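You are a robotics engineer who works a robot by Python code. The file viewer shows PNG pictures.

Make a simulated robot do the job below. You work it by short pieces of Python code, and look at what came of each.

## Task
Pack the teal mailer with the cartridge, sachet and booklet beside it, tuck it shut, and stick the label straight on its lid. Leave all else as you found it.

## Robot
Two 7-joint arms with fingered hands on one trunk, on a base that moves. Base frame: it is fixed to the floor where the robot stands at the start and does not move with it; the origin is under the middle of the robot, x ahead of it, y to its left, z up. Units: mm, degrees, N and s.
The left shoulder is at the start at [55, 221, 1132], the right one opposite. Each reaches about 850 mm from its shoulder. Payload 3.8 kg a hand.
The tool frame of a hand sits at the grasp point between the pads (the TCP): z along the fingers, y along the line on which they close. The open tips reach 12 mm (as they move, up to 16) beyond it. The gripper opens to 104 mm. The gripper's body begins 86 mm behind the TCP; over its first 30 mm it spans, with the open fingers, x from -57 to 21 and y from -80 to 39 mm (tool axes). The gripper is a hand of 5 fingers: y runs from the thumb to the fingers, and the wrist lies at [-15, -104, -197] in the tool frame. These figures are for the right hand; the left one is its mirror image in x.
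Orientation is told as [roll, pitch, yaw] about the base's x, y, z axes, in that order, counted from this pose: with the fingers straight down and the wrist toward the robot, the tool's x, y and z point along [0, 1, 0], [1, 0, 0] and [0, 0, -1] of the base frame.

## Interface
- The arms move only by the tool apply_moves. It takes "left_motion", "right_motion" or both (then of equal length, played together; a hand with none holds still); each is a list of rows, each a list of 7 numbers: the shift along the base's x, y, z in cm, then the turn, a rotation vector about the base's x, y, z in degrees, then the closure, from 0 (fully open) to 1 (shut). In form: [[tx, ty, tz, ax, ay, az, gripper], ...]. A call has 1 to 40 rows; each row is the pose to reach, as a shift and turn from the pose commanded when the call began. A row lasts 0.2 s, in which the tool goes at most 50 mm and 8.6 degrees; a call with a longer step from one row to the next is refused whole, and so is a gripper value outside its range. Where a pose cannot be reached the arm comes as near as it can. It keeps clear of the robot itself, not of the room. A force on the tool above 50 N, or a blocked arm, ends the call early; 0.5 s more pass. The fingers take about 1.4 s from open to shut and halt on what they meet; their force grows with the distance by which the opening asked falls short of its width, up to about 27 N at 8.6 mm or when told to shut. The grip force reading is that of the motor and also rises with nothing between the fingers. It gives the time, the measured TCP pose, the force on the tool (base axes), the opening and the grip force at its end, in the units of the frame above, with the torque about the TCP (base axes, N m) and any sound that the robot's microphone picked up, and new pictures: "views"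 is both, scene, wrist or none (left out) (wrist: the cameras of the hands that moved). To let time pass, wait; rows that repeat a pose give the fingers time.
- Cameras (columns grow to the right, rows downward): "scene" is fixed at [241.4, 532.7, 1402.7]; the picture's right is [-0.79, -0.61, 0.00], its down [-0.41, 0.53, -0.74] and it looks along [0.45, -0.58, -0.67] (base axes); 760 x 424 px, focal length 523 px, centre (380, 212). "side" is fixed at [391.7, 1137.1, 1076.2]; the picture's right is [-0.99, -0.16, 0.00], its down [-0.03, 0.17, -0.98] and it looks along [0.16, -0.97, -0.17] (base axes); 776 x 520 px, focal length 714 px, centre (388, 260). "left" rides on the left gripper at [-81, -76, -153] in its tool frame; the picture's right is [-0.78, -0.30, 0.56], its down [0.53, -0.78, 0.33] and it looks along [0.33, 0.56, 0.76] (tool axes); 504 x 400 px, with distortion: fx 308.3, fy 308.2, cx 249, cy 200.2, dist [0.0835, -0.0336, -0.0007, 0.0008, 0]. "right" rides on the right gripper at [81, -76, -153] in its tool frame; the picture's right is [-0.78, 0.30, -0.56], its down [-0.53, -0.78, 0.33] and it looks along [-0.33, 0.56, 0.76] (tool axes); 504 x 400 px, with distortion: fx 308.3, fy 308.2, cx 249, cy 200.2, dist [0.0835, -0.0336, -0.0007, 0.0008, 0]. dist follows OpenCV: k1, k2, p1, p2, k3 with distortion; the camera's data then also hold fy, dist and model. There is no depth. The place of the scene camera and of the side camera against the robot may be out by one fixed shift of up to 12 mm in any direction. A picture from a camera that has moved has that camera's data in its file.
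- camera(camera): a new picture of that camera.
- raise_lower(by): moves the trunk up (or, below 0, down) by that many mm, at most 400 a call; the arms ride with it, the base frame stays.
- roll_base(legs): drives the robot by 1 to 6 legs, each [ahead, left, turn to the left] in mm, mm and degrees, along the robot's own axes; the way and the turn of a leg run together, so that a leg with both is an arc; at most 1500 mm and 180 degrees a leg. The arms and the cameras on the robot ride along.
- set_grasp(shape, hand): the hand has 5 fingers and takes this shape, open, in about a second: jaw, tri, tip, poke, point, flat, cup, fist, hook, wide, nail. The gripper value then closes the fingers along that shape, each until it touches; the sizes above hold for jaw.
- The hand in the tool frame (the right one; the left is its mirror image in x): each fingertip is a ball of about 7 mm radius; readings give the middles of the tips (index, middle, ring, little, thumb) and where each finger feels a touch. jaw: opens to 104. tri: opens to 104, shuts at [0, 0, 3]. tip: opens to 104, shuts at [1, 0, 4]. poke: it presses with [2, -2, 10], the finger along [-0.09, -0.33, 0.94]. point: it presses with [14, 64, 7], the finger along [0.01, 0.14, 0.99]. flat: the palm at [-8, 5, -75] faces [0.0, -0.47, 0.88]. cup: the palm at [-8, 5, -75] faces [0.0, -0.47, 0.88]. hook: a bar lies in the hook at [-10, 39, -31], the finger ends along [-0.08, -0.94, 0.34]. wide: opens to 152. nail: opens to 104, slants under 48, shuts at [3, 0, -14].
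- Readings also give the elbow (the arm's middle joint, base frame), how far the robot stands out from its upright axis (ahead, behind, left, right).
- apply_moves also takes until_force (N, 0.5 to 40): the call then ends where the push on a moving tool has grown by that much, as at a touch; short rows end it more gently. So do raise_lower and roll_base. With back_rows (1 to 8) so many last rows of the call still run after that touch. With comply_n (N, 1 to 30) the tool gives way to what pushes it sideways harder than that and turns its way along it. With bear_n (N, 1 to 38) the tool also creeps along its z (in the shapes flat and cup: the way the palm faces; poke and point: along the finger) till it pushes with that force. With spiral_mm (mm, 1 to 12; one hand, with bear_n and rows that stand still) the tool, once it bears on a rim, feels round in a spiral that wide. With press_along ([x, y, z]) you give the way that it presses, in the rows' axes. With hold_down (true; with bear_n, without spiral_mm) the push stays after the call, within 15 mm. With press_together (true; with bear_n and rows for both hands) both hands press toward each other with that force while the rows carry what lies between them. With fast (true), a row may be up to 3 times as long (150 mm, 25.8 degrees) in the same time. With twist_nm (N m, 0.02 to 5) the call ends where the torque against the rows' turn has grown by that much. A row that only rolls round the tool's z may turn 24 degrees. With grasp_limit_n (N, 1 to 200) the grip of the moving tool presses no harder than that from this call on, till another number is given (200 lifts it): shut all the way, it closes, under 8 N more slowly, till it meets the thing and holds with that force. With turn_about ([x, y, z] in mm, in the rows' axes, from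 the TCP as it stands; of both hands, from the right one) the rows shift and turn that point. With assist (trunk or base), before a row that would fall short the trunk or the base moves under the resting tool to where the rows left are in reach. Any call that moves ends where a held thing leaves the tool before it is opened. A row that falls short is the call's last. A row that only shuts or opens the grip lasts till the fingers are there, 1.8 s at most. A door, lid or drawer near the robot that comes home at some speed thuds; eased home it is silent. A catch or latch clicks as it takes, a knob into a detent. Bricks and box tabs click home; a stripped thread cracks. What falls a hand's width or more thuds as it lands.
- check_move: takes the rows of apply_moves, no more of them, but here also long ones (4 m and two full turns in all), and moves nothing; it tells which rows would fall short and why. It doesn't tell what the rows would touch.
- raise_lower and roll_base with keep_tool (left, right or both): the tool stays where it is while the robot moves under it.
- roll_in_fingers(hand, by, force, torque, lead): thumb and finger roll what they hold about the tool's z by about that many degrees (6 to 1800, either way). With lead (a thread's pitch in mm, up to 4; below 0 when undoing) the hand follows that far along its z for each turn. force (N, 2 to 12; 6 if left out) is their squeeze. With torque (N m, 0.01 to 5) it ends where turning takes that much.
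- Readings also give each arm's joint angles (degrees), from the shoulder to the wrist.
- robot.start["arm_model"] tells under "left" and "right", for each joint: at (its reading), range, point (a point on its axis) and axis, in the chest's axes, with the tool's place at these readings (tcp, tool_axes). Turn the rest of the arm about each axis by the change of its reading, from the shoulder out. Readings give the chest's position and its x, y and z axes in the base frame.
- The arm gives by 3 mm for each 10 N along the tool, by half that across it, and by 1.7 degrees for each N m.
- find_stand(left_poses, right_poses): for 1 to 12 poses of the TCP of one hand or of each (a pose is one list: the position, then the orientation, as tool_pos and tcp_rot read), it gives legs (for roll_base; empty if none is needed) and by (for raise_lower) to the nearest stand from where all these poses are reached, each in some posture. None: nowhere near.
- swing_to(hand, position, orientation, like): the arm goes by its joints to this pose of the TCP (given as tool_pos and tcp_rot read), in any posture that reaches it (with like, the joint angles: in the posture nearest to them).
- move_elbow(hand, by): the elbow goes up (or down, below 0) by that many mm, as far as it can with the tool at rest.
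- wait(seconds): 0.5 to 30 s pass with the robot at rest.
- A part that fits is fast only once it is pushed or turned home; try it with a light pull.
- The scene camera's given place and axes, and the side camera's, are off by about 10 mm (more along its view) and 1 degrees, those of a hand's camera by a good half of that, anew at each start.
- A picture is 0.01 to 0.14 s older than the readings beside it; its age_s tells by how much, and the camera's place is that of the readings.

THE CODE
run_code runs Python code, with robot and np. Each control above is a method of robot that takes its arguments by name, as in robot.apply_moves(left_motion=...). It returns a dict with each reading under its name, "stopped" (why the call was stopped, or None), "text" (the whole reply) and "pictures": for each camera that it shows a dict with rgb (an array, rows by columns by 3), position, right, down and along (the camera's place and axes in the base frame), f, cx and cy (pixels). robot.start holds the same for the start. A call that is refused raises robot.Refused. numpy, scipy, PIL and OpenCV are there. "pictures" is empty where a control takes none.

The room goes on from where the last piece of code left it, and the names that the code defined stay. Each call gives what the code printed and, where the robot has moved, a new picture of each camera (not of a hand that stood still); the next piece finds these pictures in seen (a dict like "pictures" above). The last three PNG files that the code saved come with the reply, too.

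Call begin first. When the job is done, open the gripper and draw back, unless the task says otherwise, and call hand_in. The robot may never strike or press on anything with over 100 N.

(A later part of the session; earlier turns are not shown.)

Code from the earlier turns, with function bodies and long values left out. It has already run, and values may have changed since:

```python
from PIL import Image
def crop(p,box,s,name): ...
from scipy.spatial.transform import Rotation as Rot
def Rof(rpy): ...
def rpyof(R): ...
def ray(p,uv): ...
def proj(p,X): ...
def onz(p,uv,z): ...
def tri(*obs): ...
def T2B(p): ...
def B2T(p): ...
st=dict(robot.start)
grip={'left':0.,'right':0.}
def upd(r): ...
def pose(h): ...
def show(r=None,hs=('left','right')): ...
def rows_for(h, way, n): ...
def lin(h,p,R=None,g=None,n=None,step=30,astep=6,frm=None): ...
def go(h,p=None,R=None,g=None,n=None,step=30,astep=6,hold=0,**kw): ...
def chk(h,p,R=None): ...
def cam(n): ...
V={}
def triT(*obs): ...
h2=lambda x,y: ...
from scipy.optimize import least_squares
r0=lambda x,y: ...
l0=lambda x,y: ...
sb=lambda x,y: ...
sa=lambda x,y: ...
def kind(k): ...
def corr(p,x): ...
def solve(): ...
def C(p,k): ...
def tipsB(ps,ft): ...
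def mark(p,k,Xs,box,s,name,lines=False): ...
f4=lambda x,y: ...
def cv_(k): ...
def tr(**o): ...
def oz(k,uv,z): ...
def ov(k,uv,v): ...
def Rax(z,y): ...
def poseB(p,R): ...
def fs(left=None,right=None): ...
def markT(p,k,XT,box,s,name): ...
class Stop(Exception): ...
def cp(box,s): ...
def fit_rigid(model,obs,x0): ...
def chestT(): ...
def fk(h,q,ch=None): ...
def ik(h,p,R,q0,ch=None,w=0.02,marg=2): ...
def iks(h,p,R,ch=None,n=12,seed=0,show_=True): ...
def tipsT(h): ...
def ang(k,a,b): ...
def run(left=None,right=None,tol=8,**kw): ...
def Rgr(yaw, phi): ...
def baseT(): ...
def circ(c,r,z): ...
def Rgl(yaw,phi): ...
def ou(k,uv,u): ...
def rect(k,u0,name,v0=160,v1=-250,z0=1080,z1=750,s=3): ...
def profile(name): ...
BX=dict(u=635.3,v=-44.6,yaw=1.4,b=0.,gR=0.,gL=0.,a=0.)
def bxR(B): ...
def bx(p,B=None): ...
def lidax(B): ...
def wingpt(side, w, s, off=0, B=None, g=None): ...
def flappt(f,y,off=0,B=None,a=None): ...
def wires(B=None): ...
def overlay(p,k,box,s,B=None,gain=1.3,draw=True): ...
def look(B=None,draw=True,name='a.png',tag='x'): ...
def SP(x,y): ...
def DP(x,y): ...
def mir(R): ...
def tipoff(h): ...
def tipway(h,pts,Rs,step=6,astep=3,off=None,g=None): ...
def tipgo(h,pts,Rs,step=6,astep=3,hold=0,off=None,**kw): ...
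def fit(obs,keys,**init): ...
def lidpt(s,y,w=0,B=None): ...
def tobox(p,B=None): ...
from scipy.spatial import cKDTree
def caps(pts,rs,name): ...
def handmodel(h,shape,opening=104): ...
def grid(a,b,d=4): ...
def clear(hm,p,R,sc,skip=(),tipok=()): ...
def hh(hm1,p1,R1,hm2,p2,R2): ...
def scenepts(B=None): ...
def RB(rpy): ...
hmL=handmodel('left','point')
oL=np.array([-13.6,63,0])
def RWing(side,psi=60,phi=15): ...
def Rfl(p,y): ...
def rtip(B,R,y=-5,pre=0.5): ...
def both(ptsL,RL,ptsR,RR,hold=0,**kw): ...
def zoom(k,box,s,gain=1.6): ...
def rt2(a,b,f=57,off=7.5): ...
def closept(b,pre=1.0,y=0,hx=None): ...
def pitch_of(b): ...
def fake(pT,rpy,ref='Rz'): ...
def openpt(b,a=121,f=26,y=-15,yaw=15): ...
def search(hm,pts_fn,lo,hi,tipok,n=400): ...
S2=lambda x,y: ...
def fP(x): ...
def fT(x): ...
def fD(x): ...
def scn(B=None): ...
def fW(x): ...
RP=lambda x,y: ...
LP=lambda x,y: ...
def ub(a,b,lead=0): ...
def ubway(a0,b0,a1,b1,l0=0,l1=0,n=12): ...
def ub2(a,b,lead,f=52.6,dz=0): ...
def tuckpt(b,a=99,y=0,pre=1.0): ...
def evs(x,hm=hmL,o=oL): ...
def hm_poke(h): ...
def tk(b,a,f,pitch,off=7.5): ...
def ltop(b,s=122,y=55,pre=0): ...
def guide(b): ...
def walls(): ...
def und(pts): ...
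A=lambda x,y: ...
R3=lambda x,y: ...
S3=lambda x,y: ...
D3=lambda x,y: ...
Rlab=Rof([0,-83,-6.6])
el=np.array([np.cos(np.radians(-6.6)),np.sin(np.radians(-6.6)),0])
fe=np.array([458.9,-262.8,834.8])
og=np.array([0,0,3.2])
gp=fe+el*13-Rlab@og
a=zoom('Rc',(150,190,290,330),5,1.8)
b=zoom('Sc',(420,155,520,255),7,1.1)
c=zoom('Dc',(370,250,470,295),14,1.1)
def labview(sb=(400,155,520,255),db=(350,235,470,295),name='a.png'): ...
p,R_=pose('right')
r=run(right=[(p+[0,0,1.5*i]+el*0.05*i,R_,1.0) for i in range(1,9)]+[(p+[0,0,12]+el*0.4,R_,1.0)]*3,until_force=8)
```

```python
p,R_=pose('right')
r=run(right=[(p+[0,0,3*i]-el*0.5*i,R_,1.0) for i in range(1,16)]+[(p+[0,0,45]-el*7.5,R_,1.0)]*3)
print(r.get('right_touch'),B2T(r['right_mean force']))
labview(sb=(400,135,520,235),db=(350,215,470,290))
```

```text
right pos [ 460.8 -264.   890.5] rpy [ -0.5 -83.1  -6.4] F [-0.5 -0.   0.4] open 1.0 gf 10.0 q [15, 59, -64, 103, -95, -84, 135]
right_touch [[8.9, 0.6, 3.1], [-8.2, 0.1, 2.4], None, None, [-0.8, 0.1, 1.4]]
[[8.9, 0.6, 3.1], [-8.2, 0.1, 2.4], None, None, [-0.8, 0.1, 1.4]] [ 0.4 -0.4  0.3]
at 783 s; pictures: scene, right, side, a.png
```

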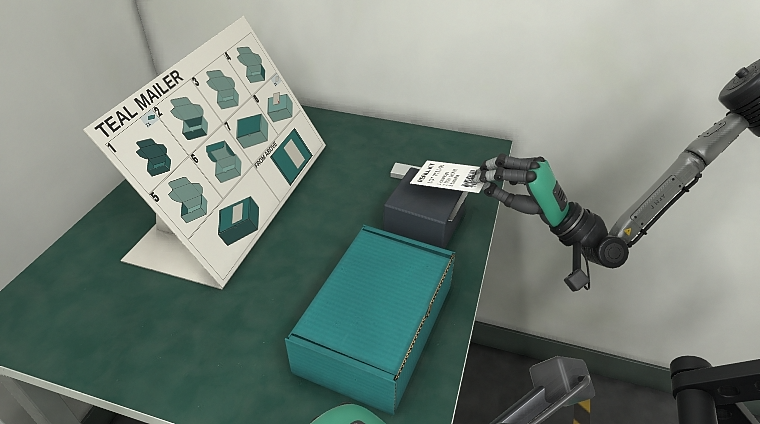

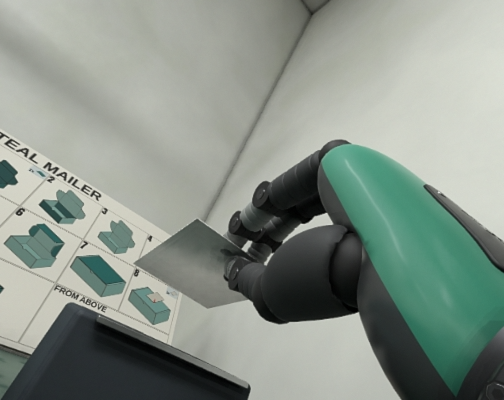

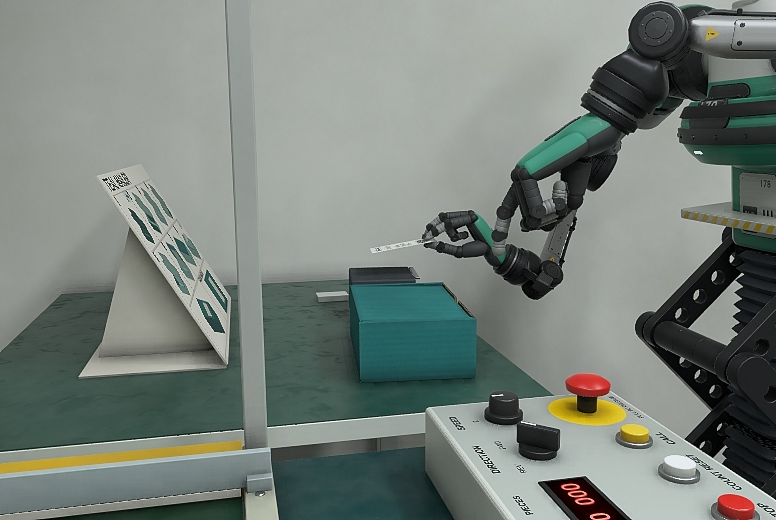

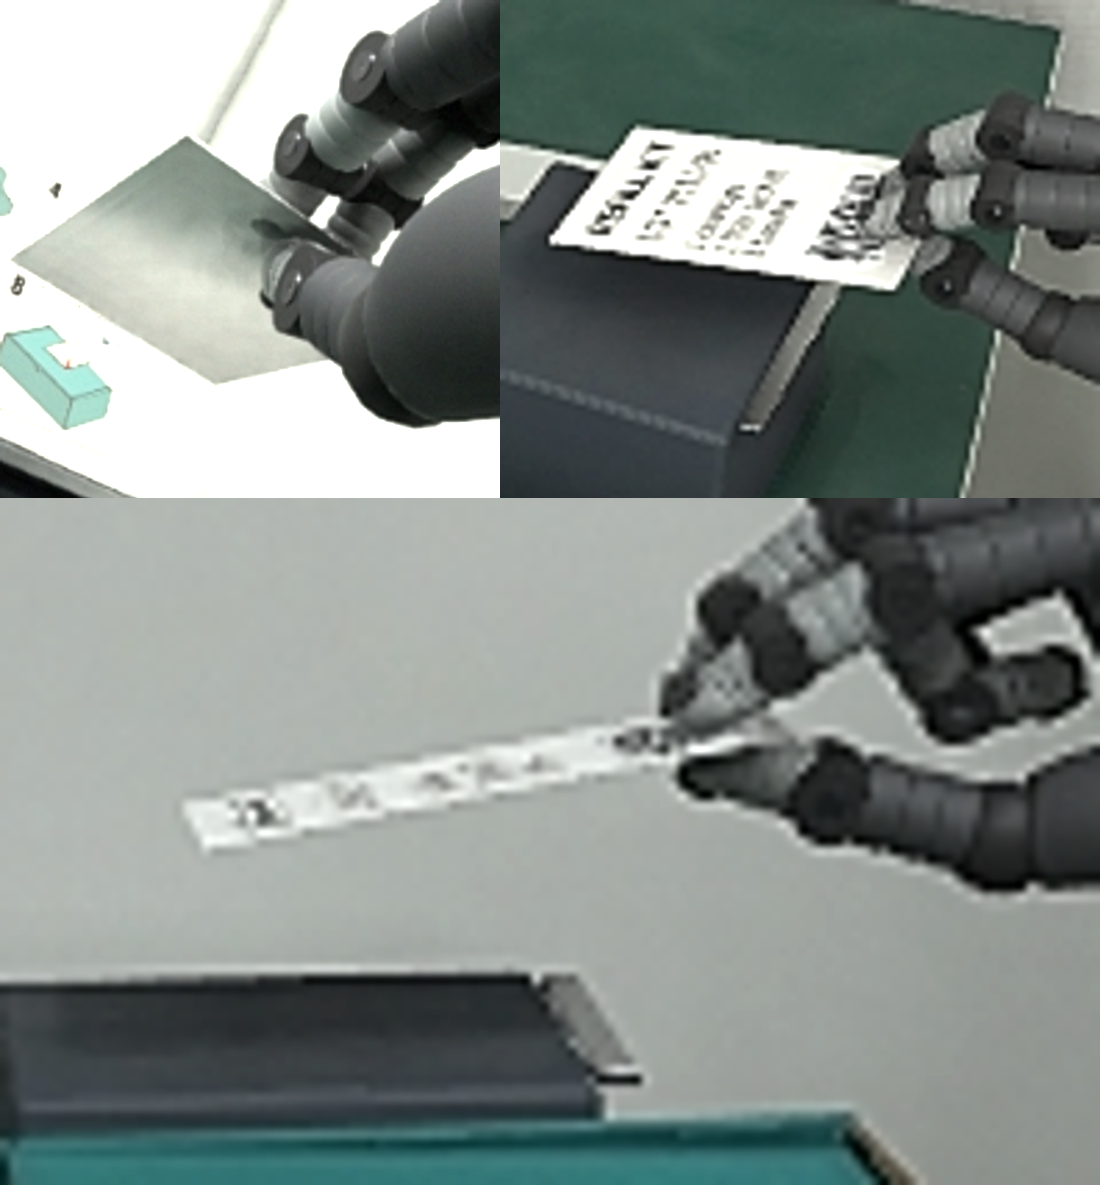

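```python
R4=lambda x,y:(130+(x+.5)*180/500-.5,170+(y+.5)*180/500-.5); S4=lambda x,y:(400+(x-500+.5)/5-.5,135+(y+.5)/5-.5); D4=lambda x,y:(350+(x+.5)*120/1100-.5,215+(y-498+.5)*120/1100-.5)
LW,LLn=76.5,114.5
LC={'FL':[-LLn/2,LW/2,0],'FR':[-LLn/2,-LW/2,0],'BL':[LLn/2,LW/2,0],'BR':[LLn/2,-LW/2,0]}
def labfit(obs,x0):
    def f(x):
        M=Rot.from_euler('xyz',x[3:],degrees=True).as_matrix()
        return np.concatenate([proj(cv_(k),T2B(x[:3]+M@np.array(LC[n])))[0]-np.array(uv) for k,n,uv in obs])
    so=least_squares(f,x0,loss='soft_l1'); print(so.x.round(1),'res',np.linalg.norm(so.fun.reshape(-1,2),axis=1).round(1))
    return so.x[:3],Rot.from_euler('xyz',so.x[3:],degrees=True).as_matrix()
obs=[('Rc','FL',R4(189,137)),('Rc','BL',R4(13,258)),('Rc','BR',R4(218,383)),('Sc','BL',S4(549,243)),('Sc','BR',S4(635,126)),('Sc','FL',S4(893,291)),('Dc','BL',D4(206,853)),('Dc','BR',D4(181,803))]
cL_,ML=labfit(obs,[505,-268,882,0,10,-6.6])
p,R_=pose('right'); LabT=(R_.T@(cL_-p),R_.T@ML); print(LabT[0].round(1))
look(draw=False,name='a.png')
```

```text
[ 507.7 -270.   882.7    3.1    9.    -6.3] res [0.1 0.7 0.2 1.3 0.4 0.6 0.5 0.8]
[-0.3 -2.1 47.8]
at 783 s; pictures: a.png
```

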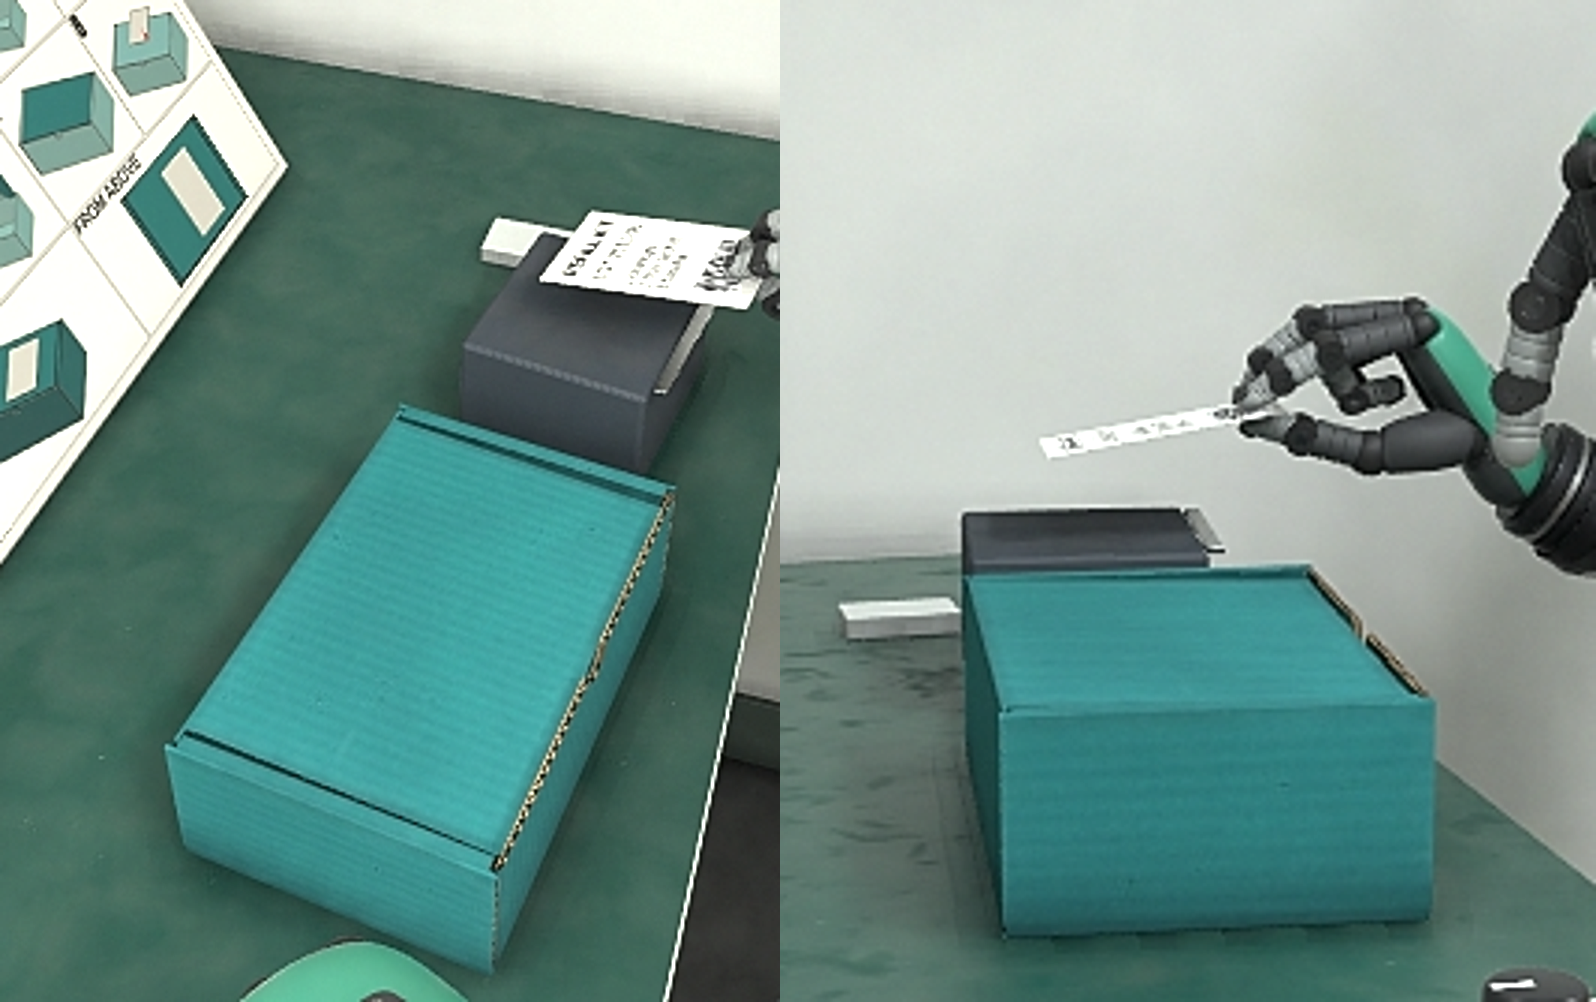

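```python
obs=[('Sx','BRt',SP(402,404)),('Sx','FRt',SP(676,486)),('Sx','FLt',SP(494,873)),('Sx','FLb',SP(491,974)),('Sx','BLt',SP(166,745)),('Sx','BLb',SP(184,848)),
('Dx','BLt',DP(1001,714)),('Dx','BLb',DP(1003,935)),('Dx','FLt',DP(1435,702)),('Dx','FLb',DP(1431,918)),('Dx','FRt',DP(1311,566))]
fit(obs,['u','v','yaw'],hx=0,b=91,a=89)
ZL=839.5
def labpose(h,tilt=12,dx=0,dy=0,dyaw=0):
    M=bxR(BX)@Rot.from_euler('xyz',[0,tilt,dyaw],degrees=True).as_matrix()
    far=bx([-18+dx,-19.5+dy,ZL+h]); c=far-M@np.array([LLn/2,0,0])
    R=M@LabT[1].T; return c-R@LabT[0],R
pT,RT=labpose(0); print(tobox(pT),rpyof(RT))
htri=handmodel('right','tri',0); sc=scenepts(BX); sc['table']=cKDTree(np.array([[x,y,759.7] for x in grid(415,800,6) for y in grid(-300,185,6)]))
print([clear(htri,pT,RT,{k:sc[k]}) for k in ('walls','lid','table')])
pH,RH=labpose(22)
p,R_=pose('right')
w=lin('right',p+[0,30,12],R_,step=12)+lin('right',pH+[0,0,15],RH,step=15,astep=2,frm=(p+[0,30,12],R_))+lin('right',pH,RH,step=5,frm=(pH+[0,0,15],RH))
print(len(w),robot.check_move(right_motion=rows_for('right',w,len(w)))['text'][:60],hh(hmL,*pose('left'),htri,pH,RH))
r=run(right=w+[w[-1]]*3); print(r.get('right_touch'))
look(draw=False)
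```

```text
{'u': 630.0, 'v': -39.3, 'yaw': -5.3, 'b': 91, 'gR': 93.8, 'gL': 90.2, 'a': 89, 'hx': 0} res [0.5 0.3 0.5 0.7 0.8 0.8 1.1 0.9 0.8 1.1 0.6]
[-120.8  -18.7  861.6] [-17.9 -79.7  12.4]
[(2.0, 'walls', 'th'), (5.3, 'lid', 'th'), (43.3, 'table', 'cuff')]
19 every row is in reach
right fingertips at the last pose, as  (234.3, 't0', 'cam')
right pos [509.2 -45.7 884.5] rpy [-17.2 -79.4  12.3] F [ 0.1 -0.  -0.3] open 1.0 gf 10.1 q [24, 26, -69, 91, -96, -75, 112]
right_touch [[8.3, 0.9, 3.0], [-9.4, 0.9, 3.3], None, None, [-1.3, -0.3, 1.8]]
[[8.3, 0.9, 3.0], [-9.4, 0.9, 3.3], None, None, [-1.3, -0.3, 1.8]]
at 788 s; pictures: scene, right, side, a.png
```

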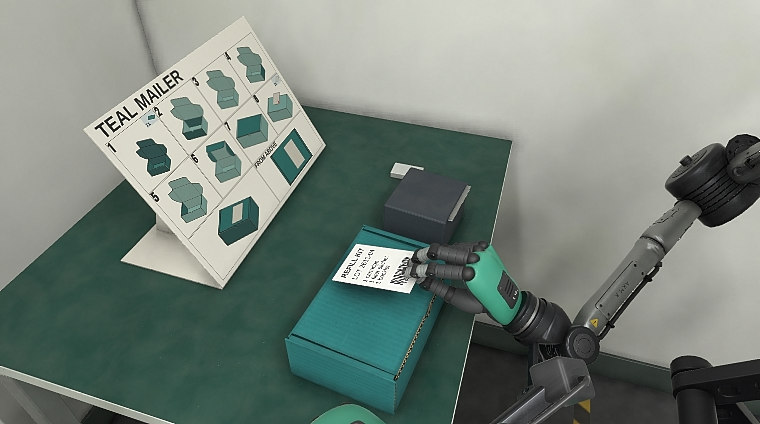

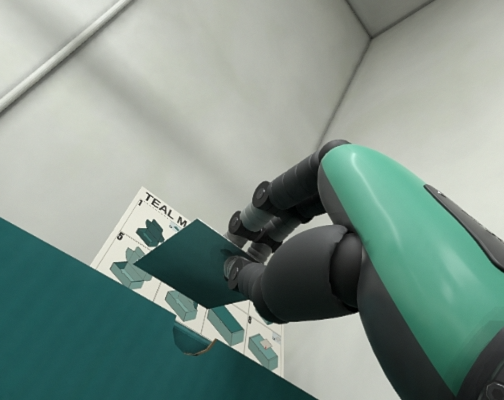

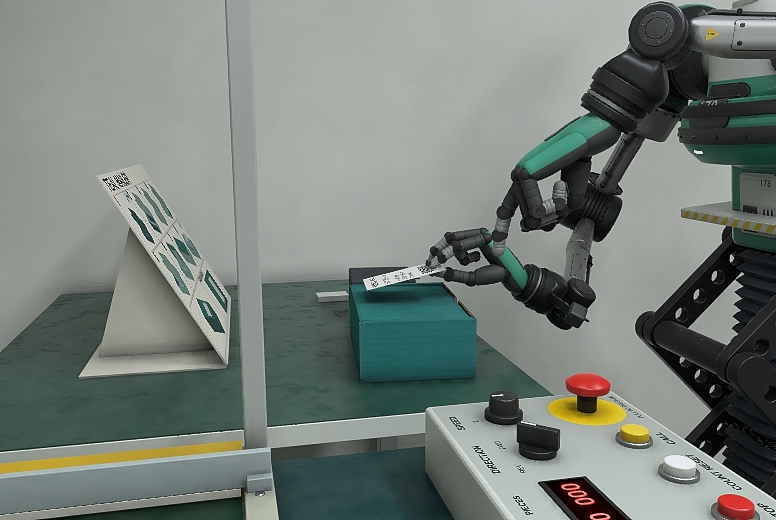

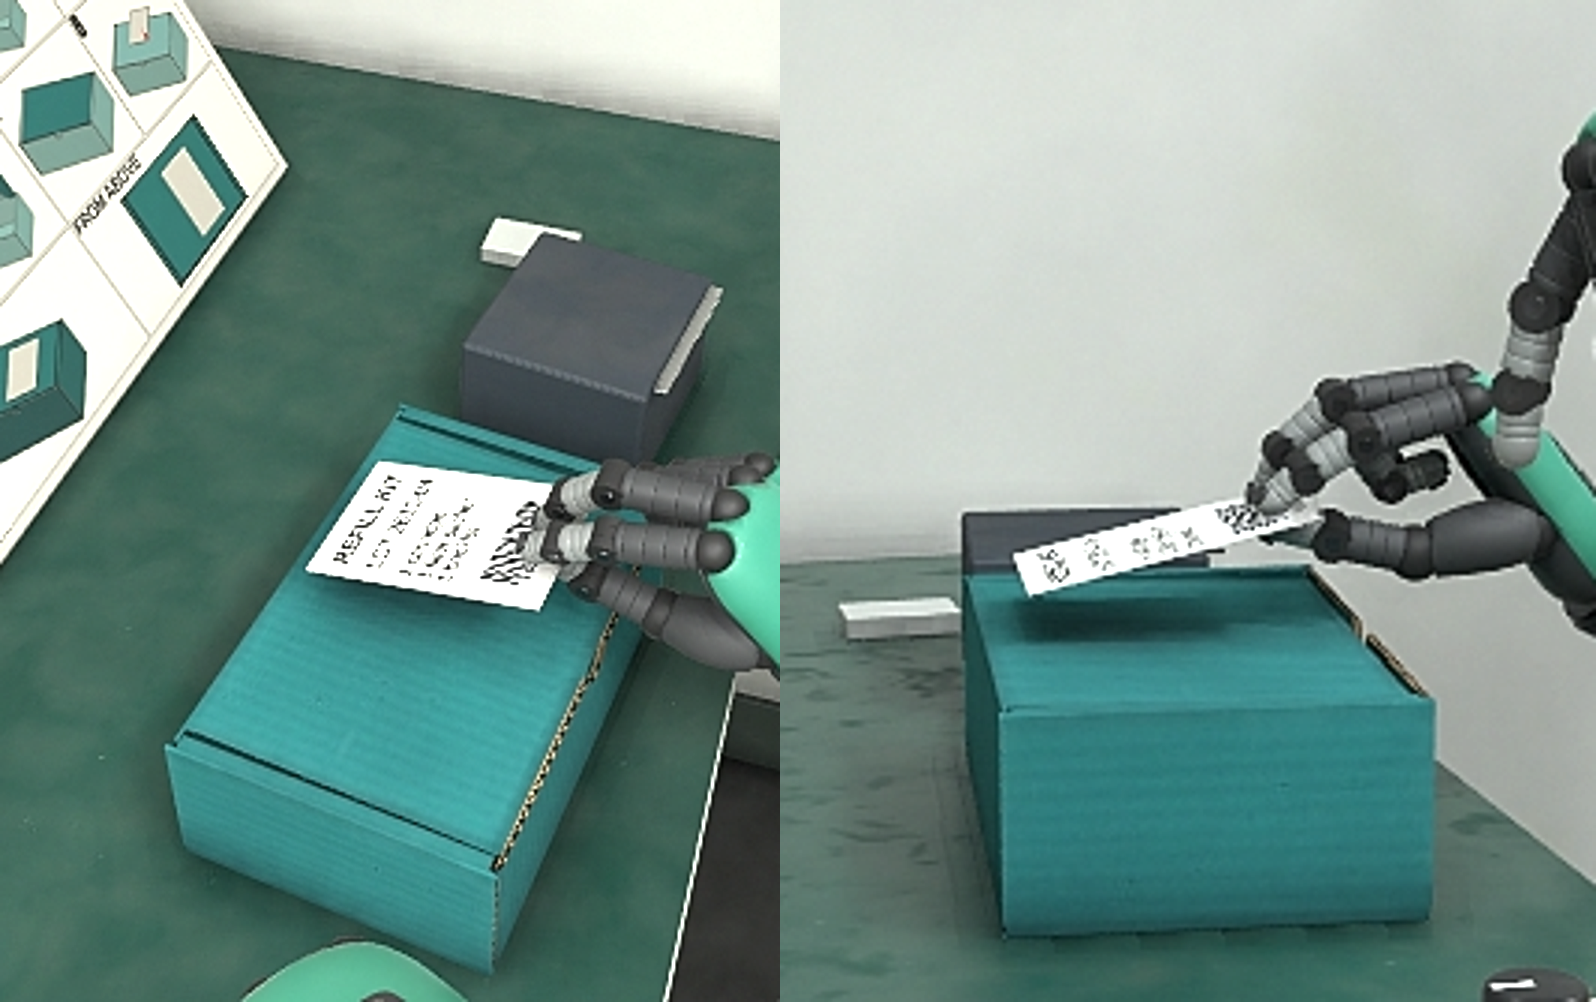

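```python
Rl=RB([0,-9,-60])
def labpts(c,M): return cKDTree(c+np.array([[x,y,0] for x in grid(-LLn/2,LLn/2) for y in grid(-LW/2,LW/2)])@M.T)
p,R_=pose('right'); sc['lab']=labpts(p+R_@LabT[0],R_@LabT[1])
wl=tipway('left',[bx([-50,130,930]),bx([-26,50,905])],Rl,step=18,astep=5,off=oL)
print(min(clear(hmL,a,b,sc) for a,b,g in wl),min(hh(hmL,a,b,htri,p,R_) for a,b,g in wl))
s2=dict(sc,lab=labpts(pT+RT@LabT[0],RT@LabT[1])); pf=bx([-26,-19.5,848.5])-Rl@oL
print(clear(hmL,pf,Rl,s2,tipok=[('lab',['t0']),('lid',['t0'])]),hh(hmL,pf,Rl,htri,pT,RT),np.linalg.norm(pf+Rl@np.array([15,-104,-197.])-[53,232,1165]))
run(left=wl+[wl[-1]]*2)
V['Lc']=cam('left');V['Rc']=cam('right');V['Sc']=cam('scene');V['Dc']=cam('side')
Image.fromarray(zoom('Lc',(200,0,504,400),2.5,1.0)).save('a.png')
```

```text
(41.3, 'lab', 't0') (93.7, 't0', 't0')
(15.3, 'lab', 'f0') (55.1, 'th', 't0') 524.5966604951168
left pos [595.6  74.  896.2] rpy [ -0.2  -9.  -65.1] F [ 0.3 -0.3 -0.1] open 96.3 gf 0.1 q [63, 32, -57, 75, 86, -57, -38]
right_touch [[9.0, 1.4, 2.9], [-9.1, -0.1, 3.0], None, None, [-1.1, 0.6, 2.6]]
at 791 s; pictures: scene, left, side, a.png
```

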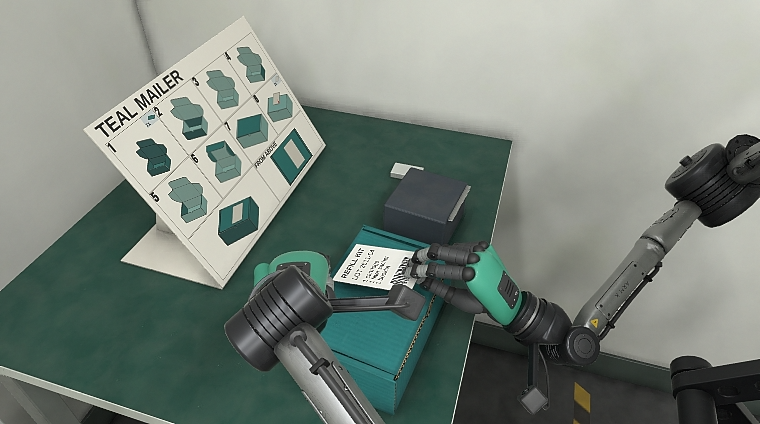

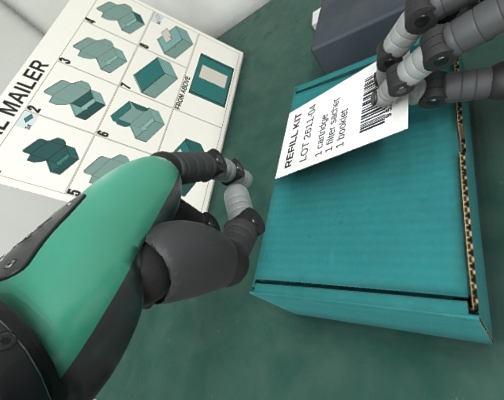

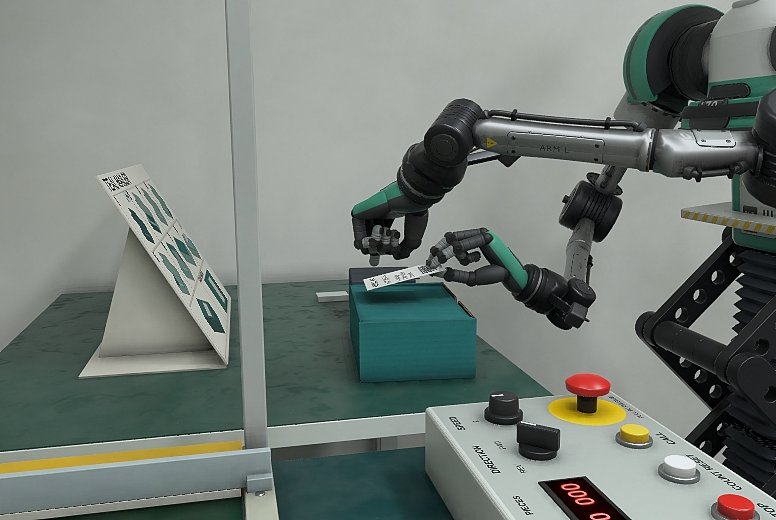

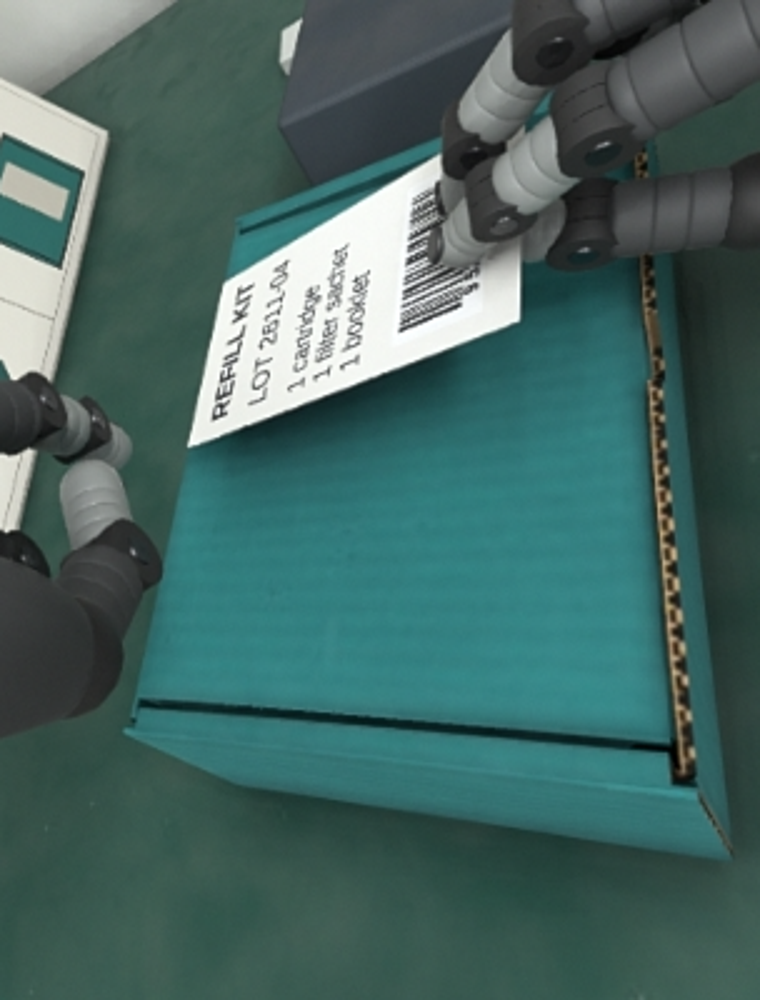

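```python
L5=lambda x,y:(200+(x+.5)/2.5-.5,(y+.5)/2.5-.5)
obs=[('Lc','BL',L5(188,447)),('Lc','BR',L5(222,281)),('Lc','FL',L5(521,322)),('Sx','BL',SP(305,572)),('Sx','BR',SP(381,461)),('Sx','FL',SP(541,610)),('Dx','BL',DP(1028,598)),('Dx','BR',DP(1012,552)),('Rc','BL',(133,263)),('Rc','FL',(197.5,218)),('Rc','BR',(208,308))]
p,R_=pose('right'); c0_=p+R_@LabT[0]; print(c0_.round(1),Rot.from_matrix(R_@LabT[1]).as_euler('xyz',degrees=True).round(1))
cL_,ML=labfit(obs,[*c0_,0,12,-5.3]); print('in box',tobox(cL_),Rot.from_matrix(bxR(BX).T@ML).as_euler('xyz',degrees=True).round(1))
for n in LC: print(n,tobox(cL_+ML@np.array(LC[n])))
print('box by left cam',[tobox(oz('Lc',uv,839)).tolist() for uv in (L5(123,731),L5(697,789),L5(236,218),L5(648,150),L5(141,702),L5(670,744))])
print('label by left cam',[tobox(oz('Lc',uv,(cL_+ML@np.array(LC[n]))[2])).tolist() for n,uv in (('BL',L5(188,447)),('BR',L5(222,281)),('FL',L5(521,322)))])
print('label by scene',[tobox(oz('Sx',uv,(cL_+ML@np.array(LC[n]))[2])).tolist() for n,uv in (('BL',SP(305,572)),('BR',SP(381,461)),('FL',SP(541,610)))])
```

```text
[555.4 -50.3 874.1] [ 0.  12.3 -4.9]
[557.5 -51.1 873.5  -0.   12.8  -5.2] res [1.2 1.3 1.6 3.1 2.1 2.5 1.6 0.7 0.7 2.5 1.2]
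in box [-71.1 -18.4 873.5] [-0.  12.8  0.1]
FL [-127.    19.7  886.2]
FR [-126.9  -56.8  886.2]
BL [-15.4  19.9 860.7]
BR [-15.2 -56.6 860.8]
box by left cam [[6.0, 116.1, 839.0], [-147.6, 114.9, 839.0], [3.5, -119.0, 839.0], [-148.8, -75.0, 839.0], [0.9, 106.1, 839.0], [-143.7, 106.1, 839.0]]
label by left cam [[-14.1, 20.0, 860.7], [-13.7, -56.9, 860.8], [-126.3, 20.1, 886.2]]
label by scene [[-17.8, 24.9, 860.7], [-18.2, -53.7, 860.8], [-129.9, 22.1, 886.2]]
at 791 s; pictures: none, as the robot has not moved
```

```python
p,R_=pose('right'); LabT=(R_.T@(cL_-p),R_.T@ML); Rk=R_.copy(); ey=bxR(BX)[:,1]; ex=bxR(BX)[:,0]
pDown=p-ey*3+[0,0,-(860.7-839.7)]
r=go('right',pDown+[0,0,4.5],Rk,step=2.5,hold=4); print(r.get('right_touch'),B2T(r['right_mean force']),pose('right')[0]-pDown)
V['Lc']=cam('left');V['Rc']=cam('right');V['Sc']=cam('scene');V['Dc']=cam('side')
a=zoom('Lc',(240,40,490,310),2.6,1.0); b=zoom('Dc',(345,245,495,335),6,1.2)
Image.fromarray(np.hstack([a[:540],b[:540]])).save('a.png')
```

```text
right pos [507.9 -48.4 869.4] rpy [-17.3 -79.4  12.2] F [ 0.2  0.3 -0.2] open 1.0 gf 10.3 q [24, 25, -70, 88, -97, -76, 115]
right_touch [[9.1, 0.6, 3.2], [-8.8, -0.4, 2.9], None, None, [-1.5, 0.0, 1.7]]
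[[9.1, 0.6, 3.2], [-8.8, -0.4, 2.9], None, None, [-1.5, 0.0, 1.7]] [-0.2  0.1 -0.3] [-0.7  0.   5.9]
at 794 s; pictures: scene, right, side, a.png
```

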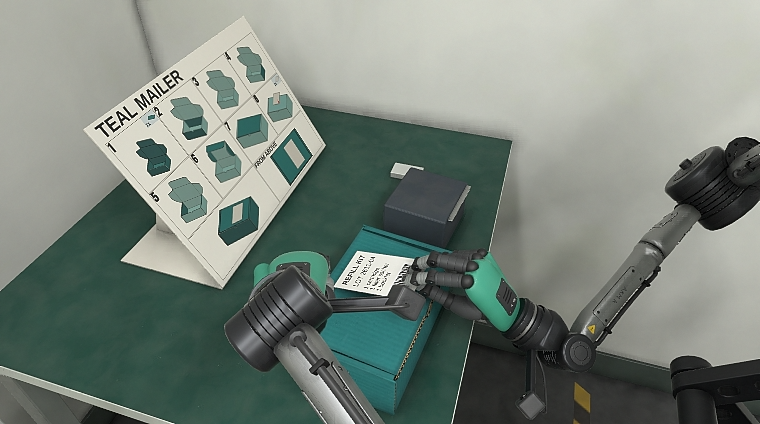

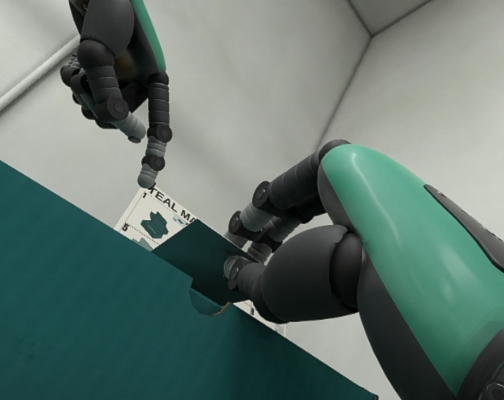

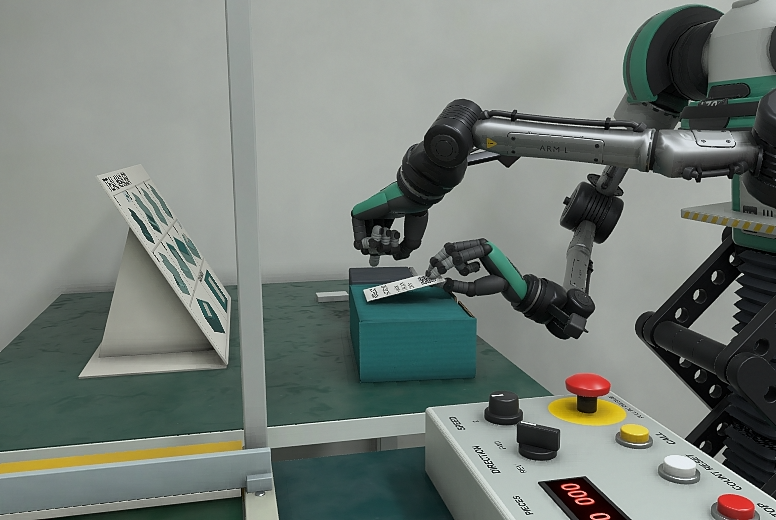

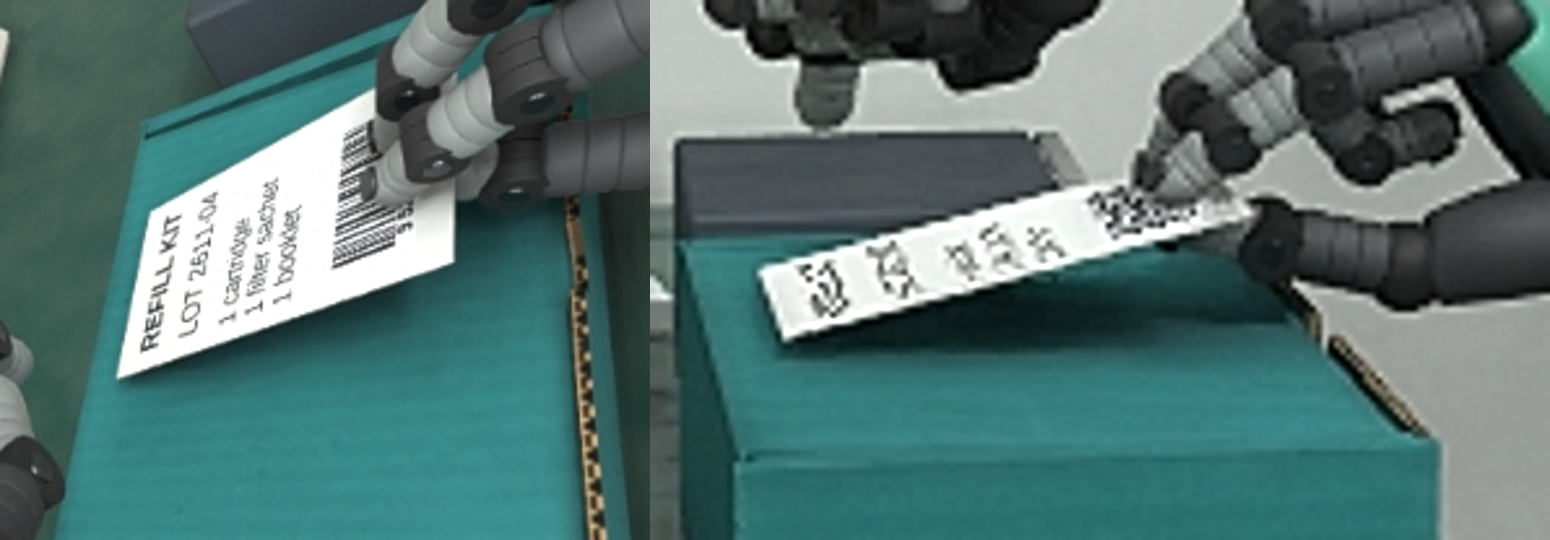

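```python
print(pose('right')); print(pose('left')); print(pDown, ex, ey, grip, oL, BX)
```

```text
(array([507.9, -48.4, 869.4]), array([[ 0.1,  0.2,  1. ],
       [ 1. ,  0. , -0.1],
       [-0.1,  1. , -0.2]]))
(array([595.7,  73.9, 896.1]), array([[ 0.9,  0.4,  0.1],
       [ 0.4, -0.9, -0.1],
       [-0. ,  0.2, -1. ]]))
[508.6 -48.5 863.5] [ 1.  -0.1 -0. ] [0.1 1.  0. ] {'left': 0, 'right': 1.0} [-13.6  63.    0. ] {'u': 630.008545276604, 'v': -39.332353684061026, 'yaw': -5.31112077279648, 'b': 91, 'gR': 93.84689439768188, 'gL': 90.19866622862243, 'a': 89, 'hx': 0}
at 794 s; pictures: none, as the robot has not moved
```

```python
labview()
print(tobox(tipsT('right'))); print(tobox(tipsT('left')))
p,R=pose('right'); print(LabT)
print(st['right_force'] if 'right_force' in st else st.keys())
```

```text
[[-116.2  -11.2  874.4]
 [-116.2  -29.5  874.2]
 [-184.9  -45.2  877.4]
 [-190.5  -57.6  879.4]
 [-119.7  -20.6  862.7]]
[[-26.6  49.1 906.2]
 [-43.9 128.8 952.1]
 [-33.  139.  957.3]
 [-22.7 145.5 960.2]
 [-46.6  79.4 927.7]]
(array([-0.9, -2.3, 50.1]), array([[ 0. ,  1. , -0.1],
       [-0. ,  0.1,  1. ],
       [ 1. , -0. ,  0. ]]))
dict_keys(['stopped', 'text', 'time', 'left_tool_pos', 'left_tcp_rot', 'left_wrist_force', 'left_torque', 'left_opening', 'left_grip_force', 'left_shape', 'left_fingertips', 'left_joint angles', 'left_elbow', 'right_tool_pos', 'right_tcp_rot', 'right_wrist_force', 'right_torque', 'right_opening', 'right_grip_force', 'right_shape', 'right_fingertips', 'right_joint angles', 'right_elbow', 'trunk travel left (down, up)', 'robot x, y, heading', 'stands out', 'chest position', 'chest axes', 'pictures', 'arm_model', "right joints allow a turn about the tool's z of", 'stopped in row 9 (right hand)', 'left_mean force', 'right_mean force', 'right_touch',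 'heard', 'stopped in row 3 (right hand)', 'stopped in row 16 (right hand)', 'stopped in row 7 (right hand)', 'left hand out of reach, approached as far as the arm can', "left joints allow a turn about the tool's z of", 'left_touch', 'the right hand was carried 11.0 mm aside', 'stopped in row 11 (right hand)', 'stopped in row 11 (left hand)', 'stopped in row 6 (left hand)', 'left_still pressing with', 'right_still pressing with', 'stopped in row 7 (left hand)'])
at 794 s; pictures: a.png
```

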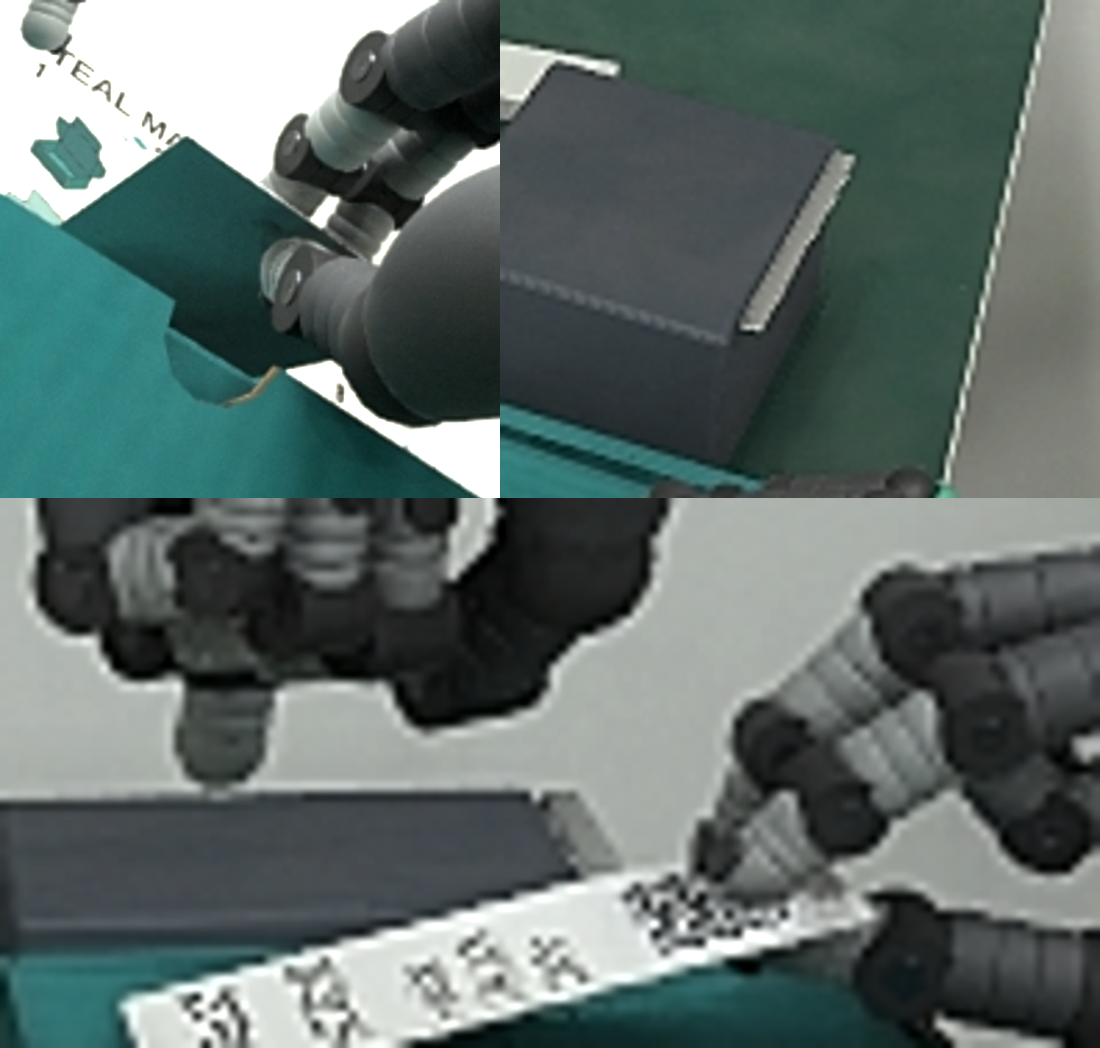

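```python
Image.fromarray(V['Sc']['rgb']).resize((1520,848),Image.BICUBIC).save('a.png')
Image.fromarray(V['Dc']['rgb']).resize((1552,1040),Image.BICUBIC).save('b.png')
print(st['right_wrist_force'], st['right_opening'], st['right_grip_force'], st['left_wrist_force'])
```

```text
[0.1, 0.4, -0.2] 1.0 10.3 [0.9, 0.0, 0.7]
at 794 s; pictures: a.png, b.png
```

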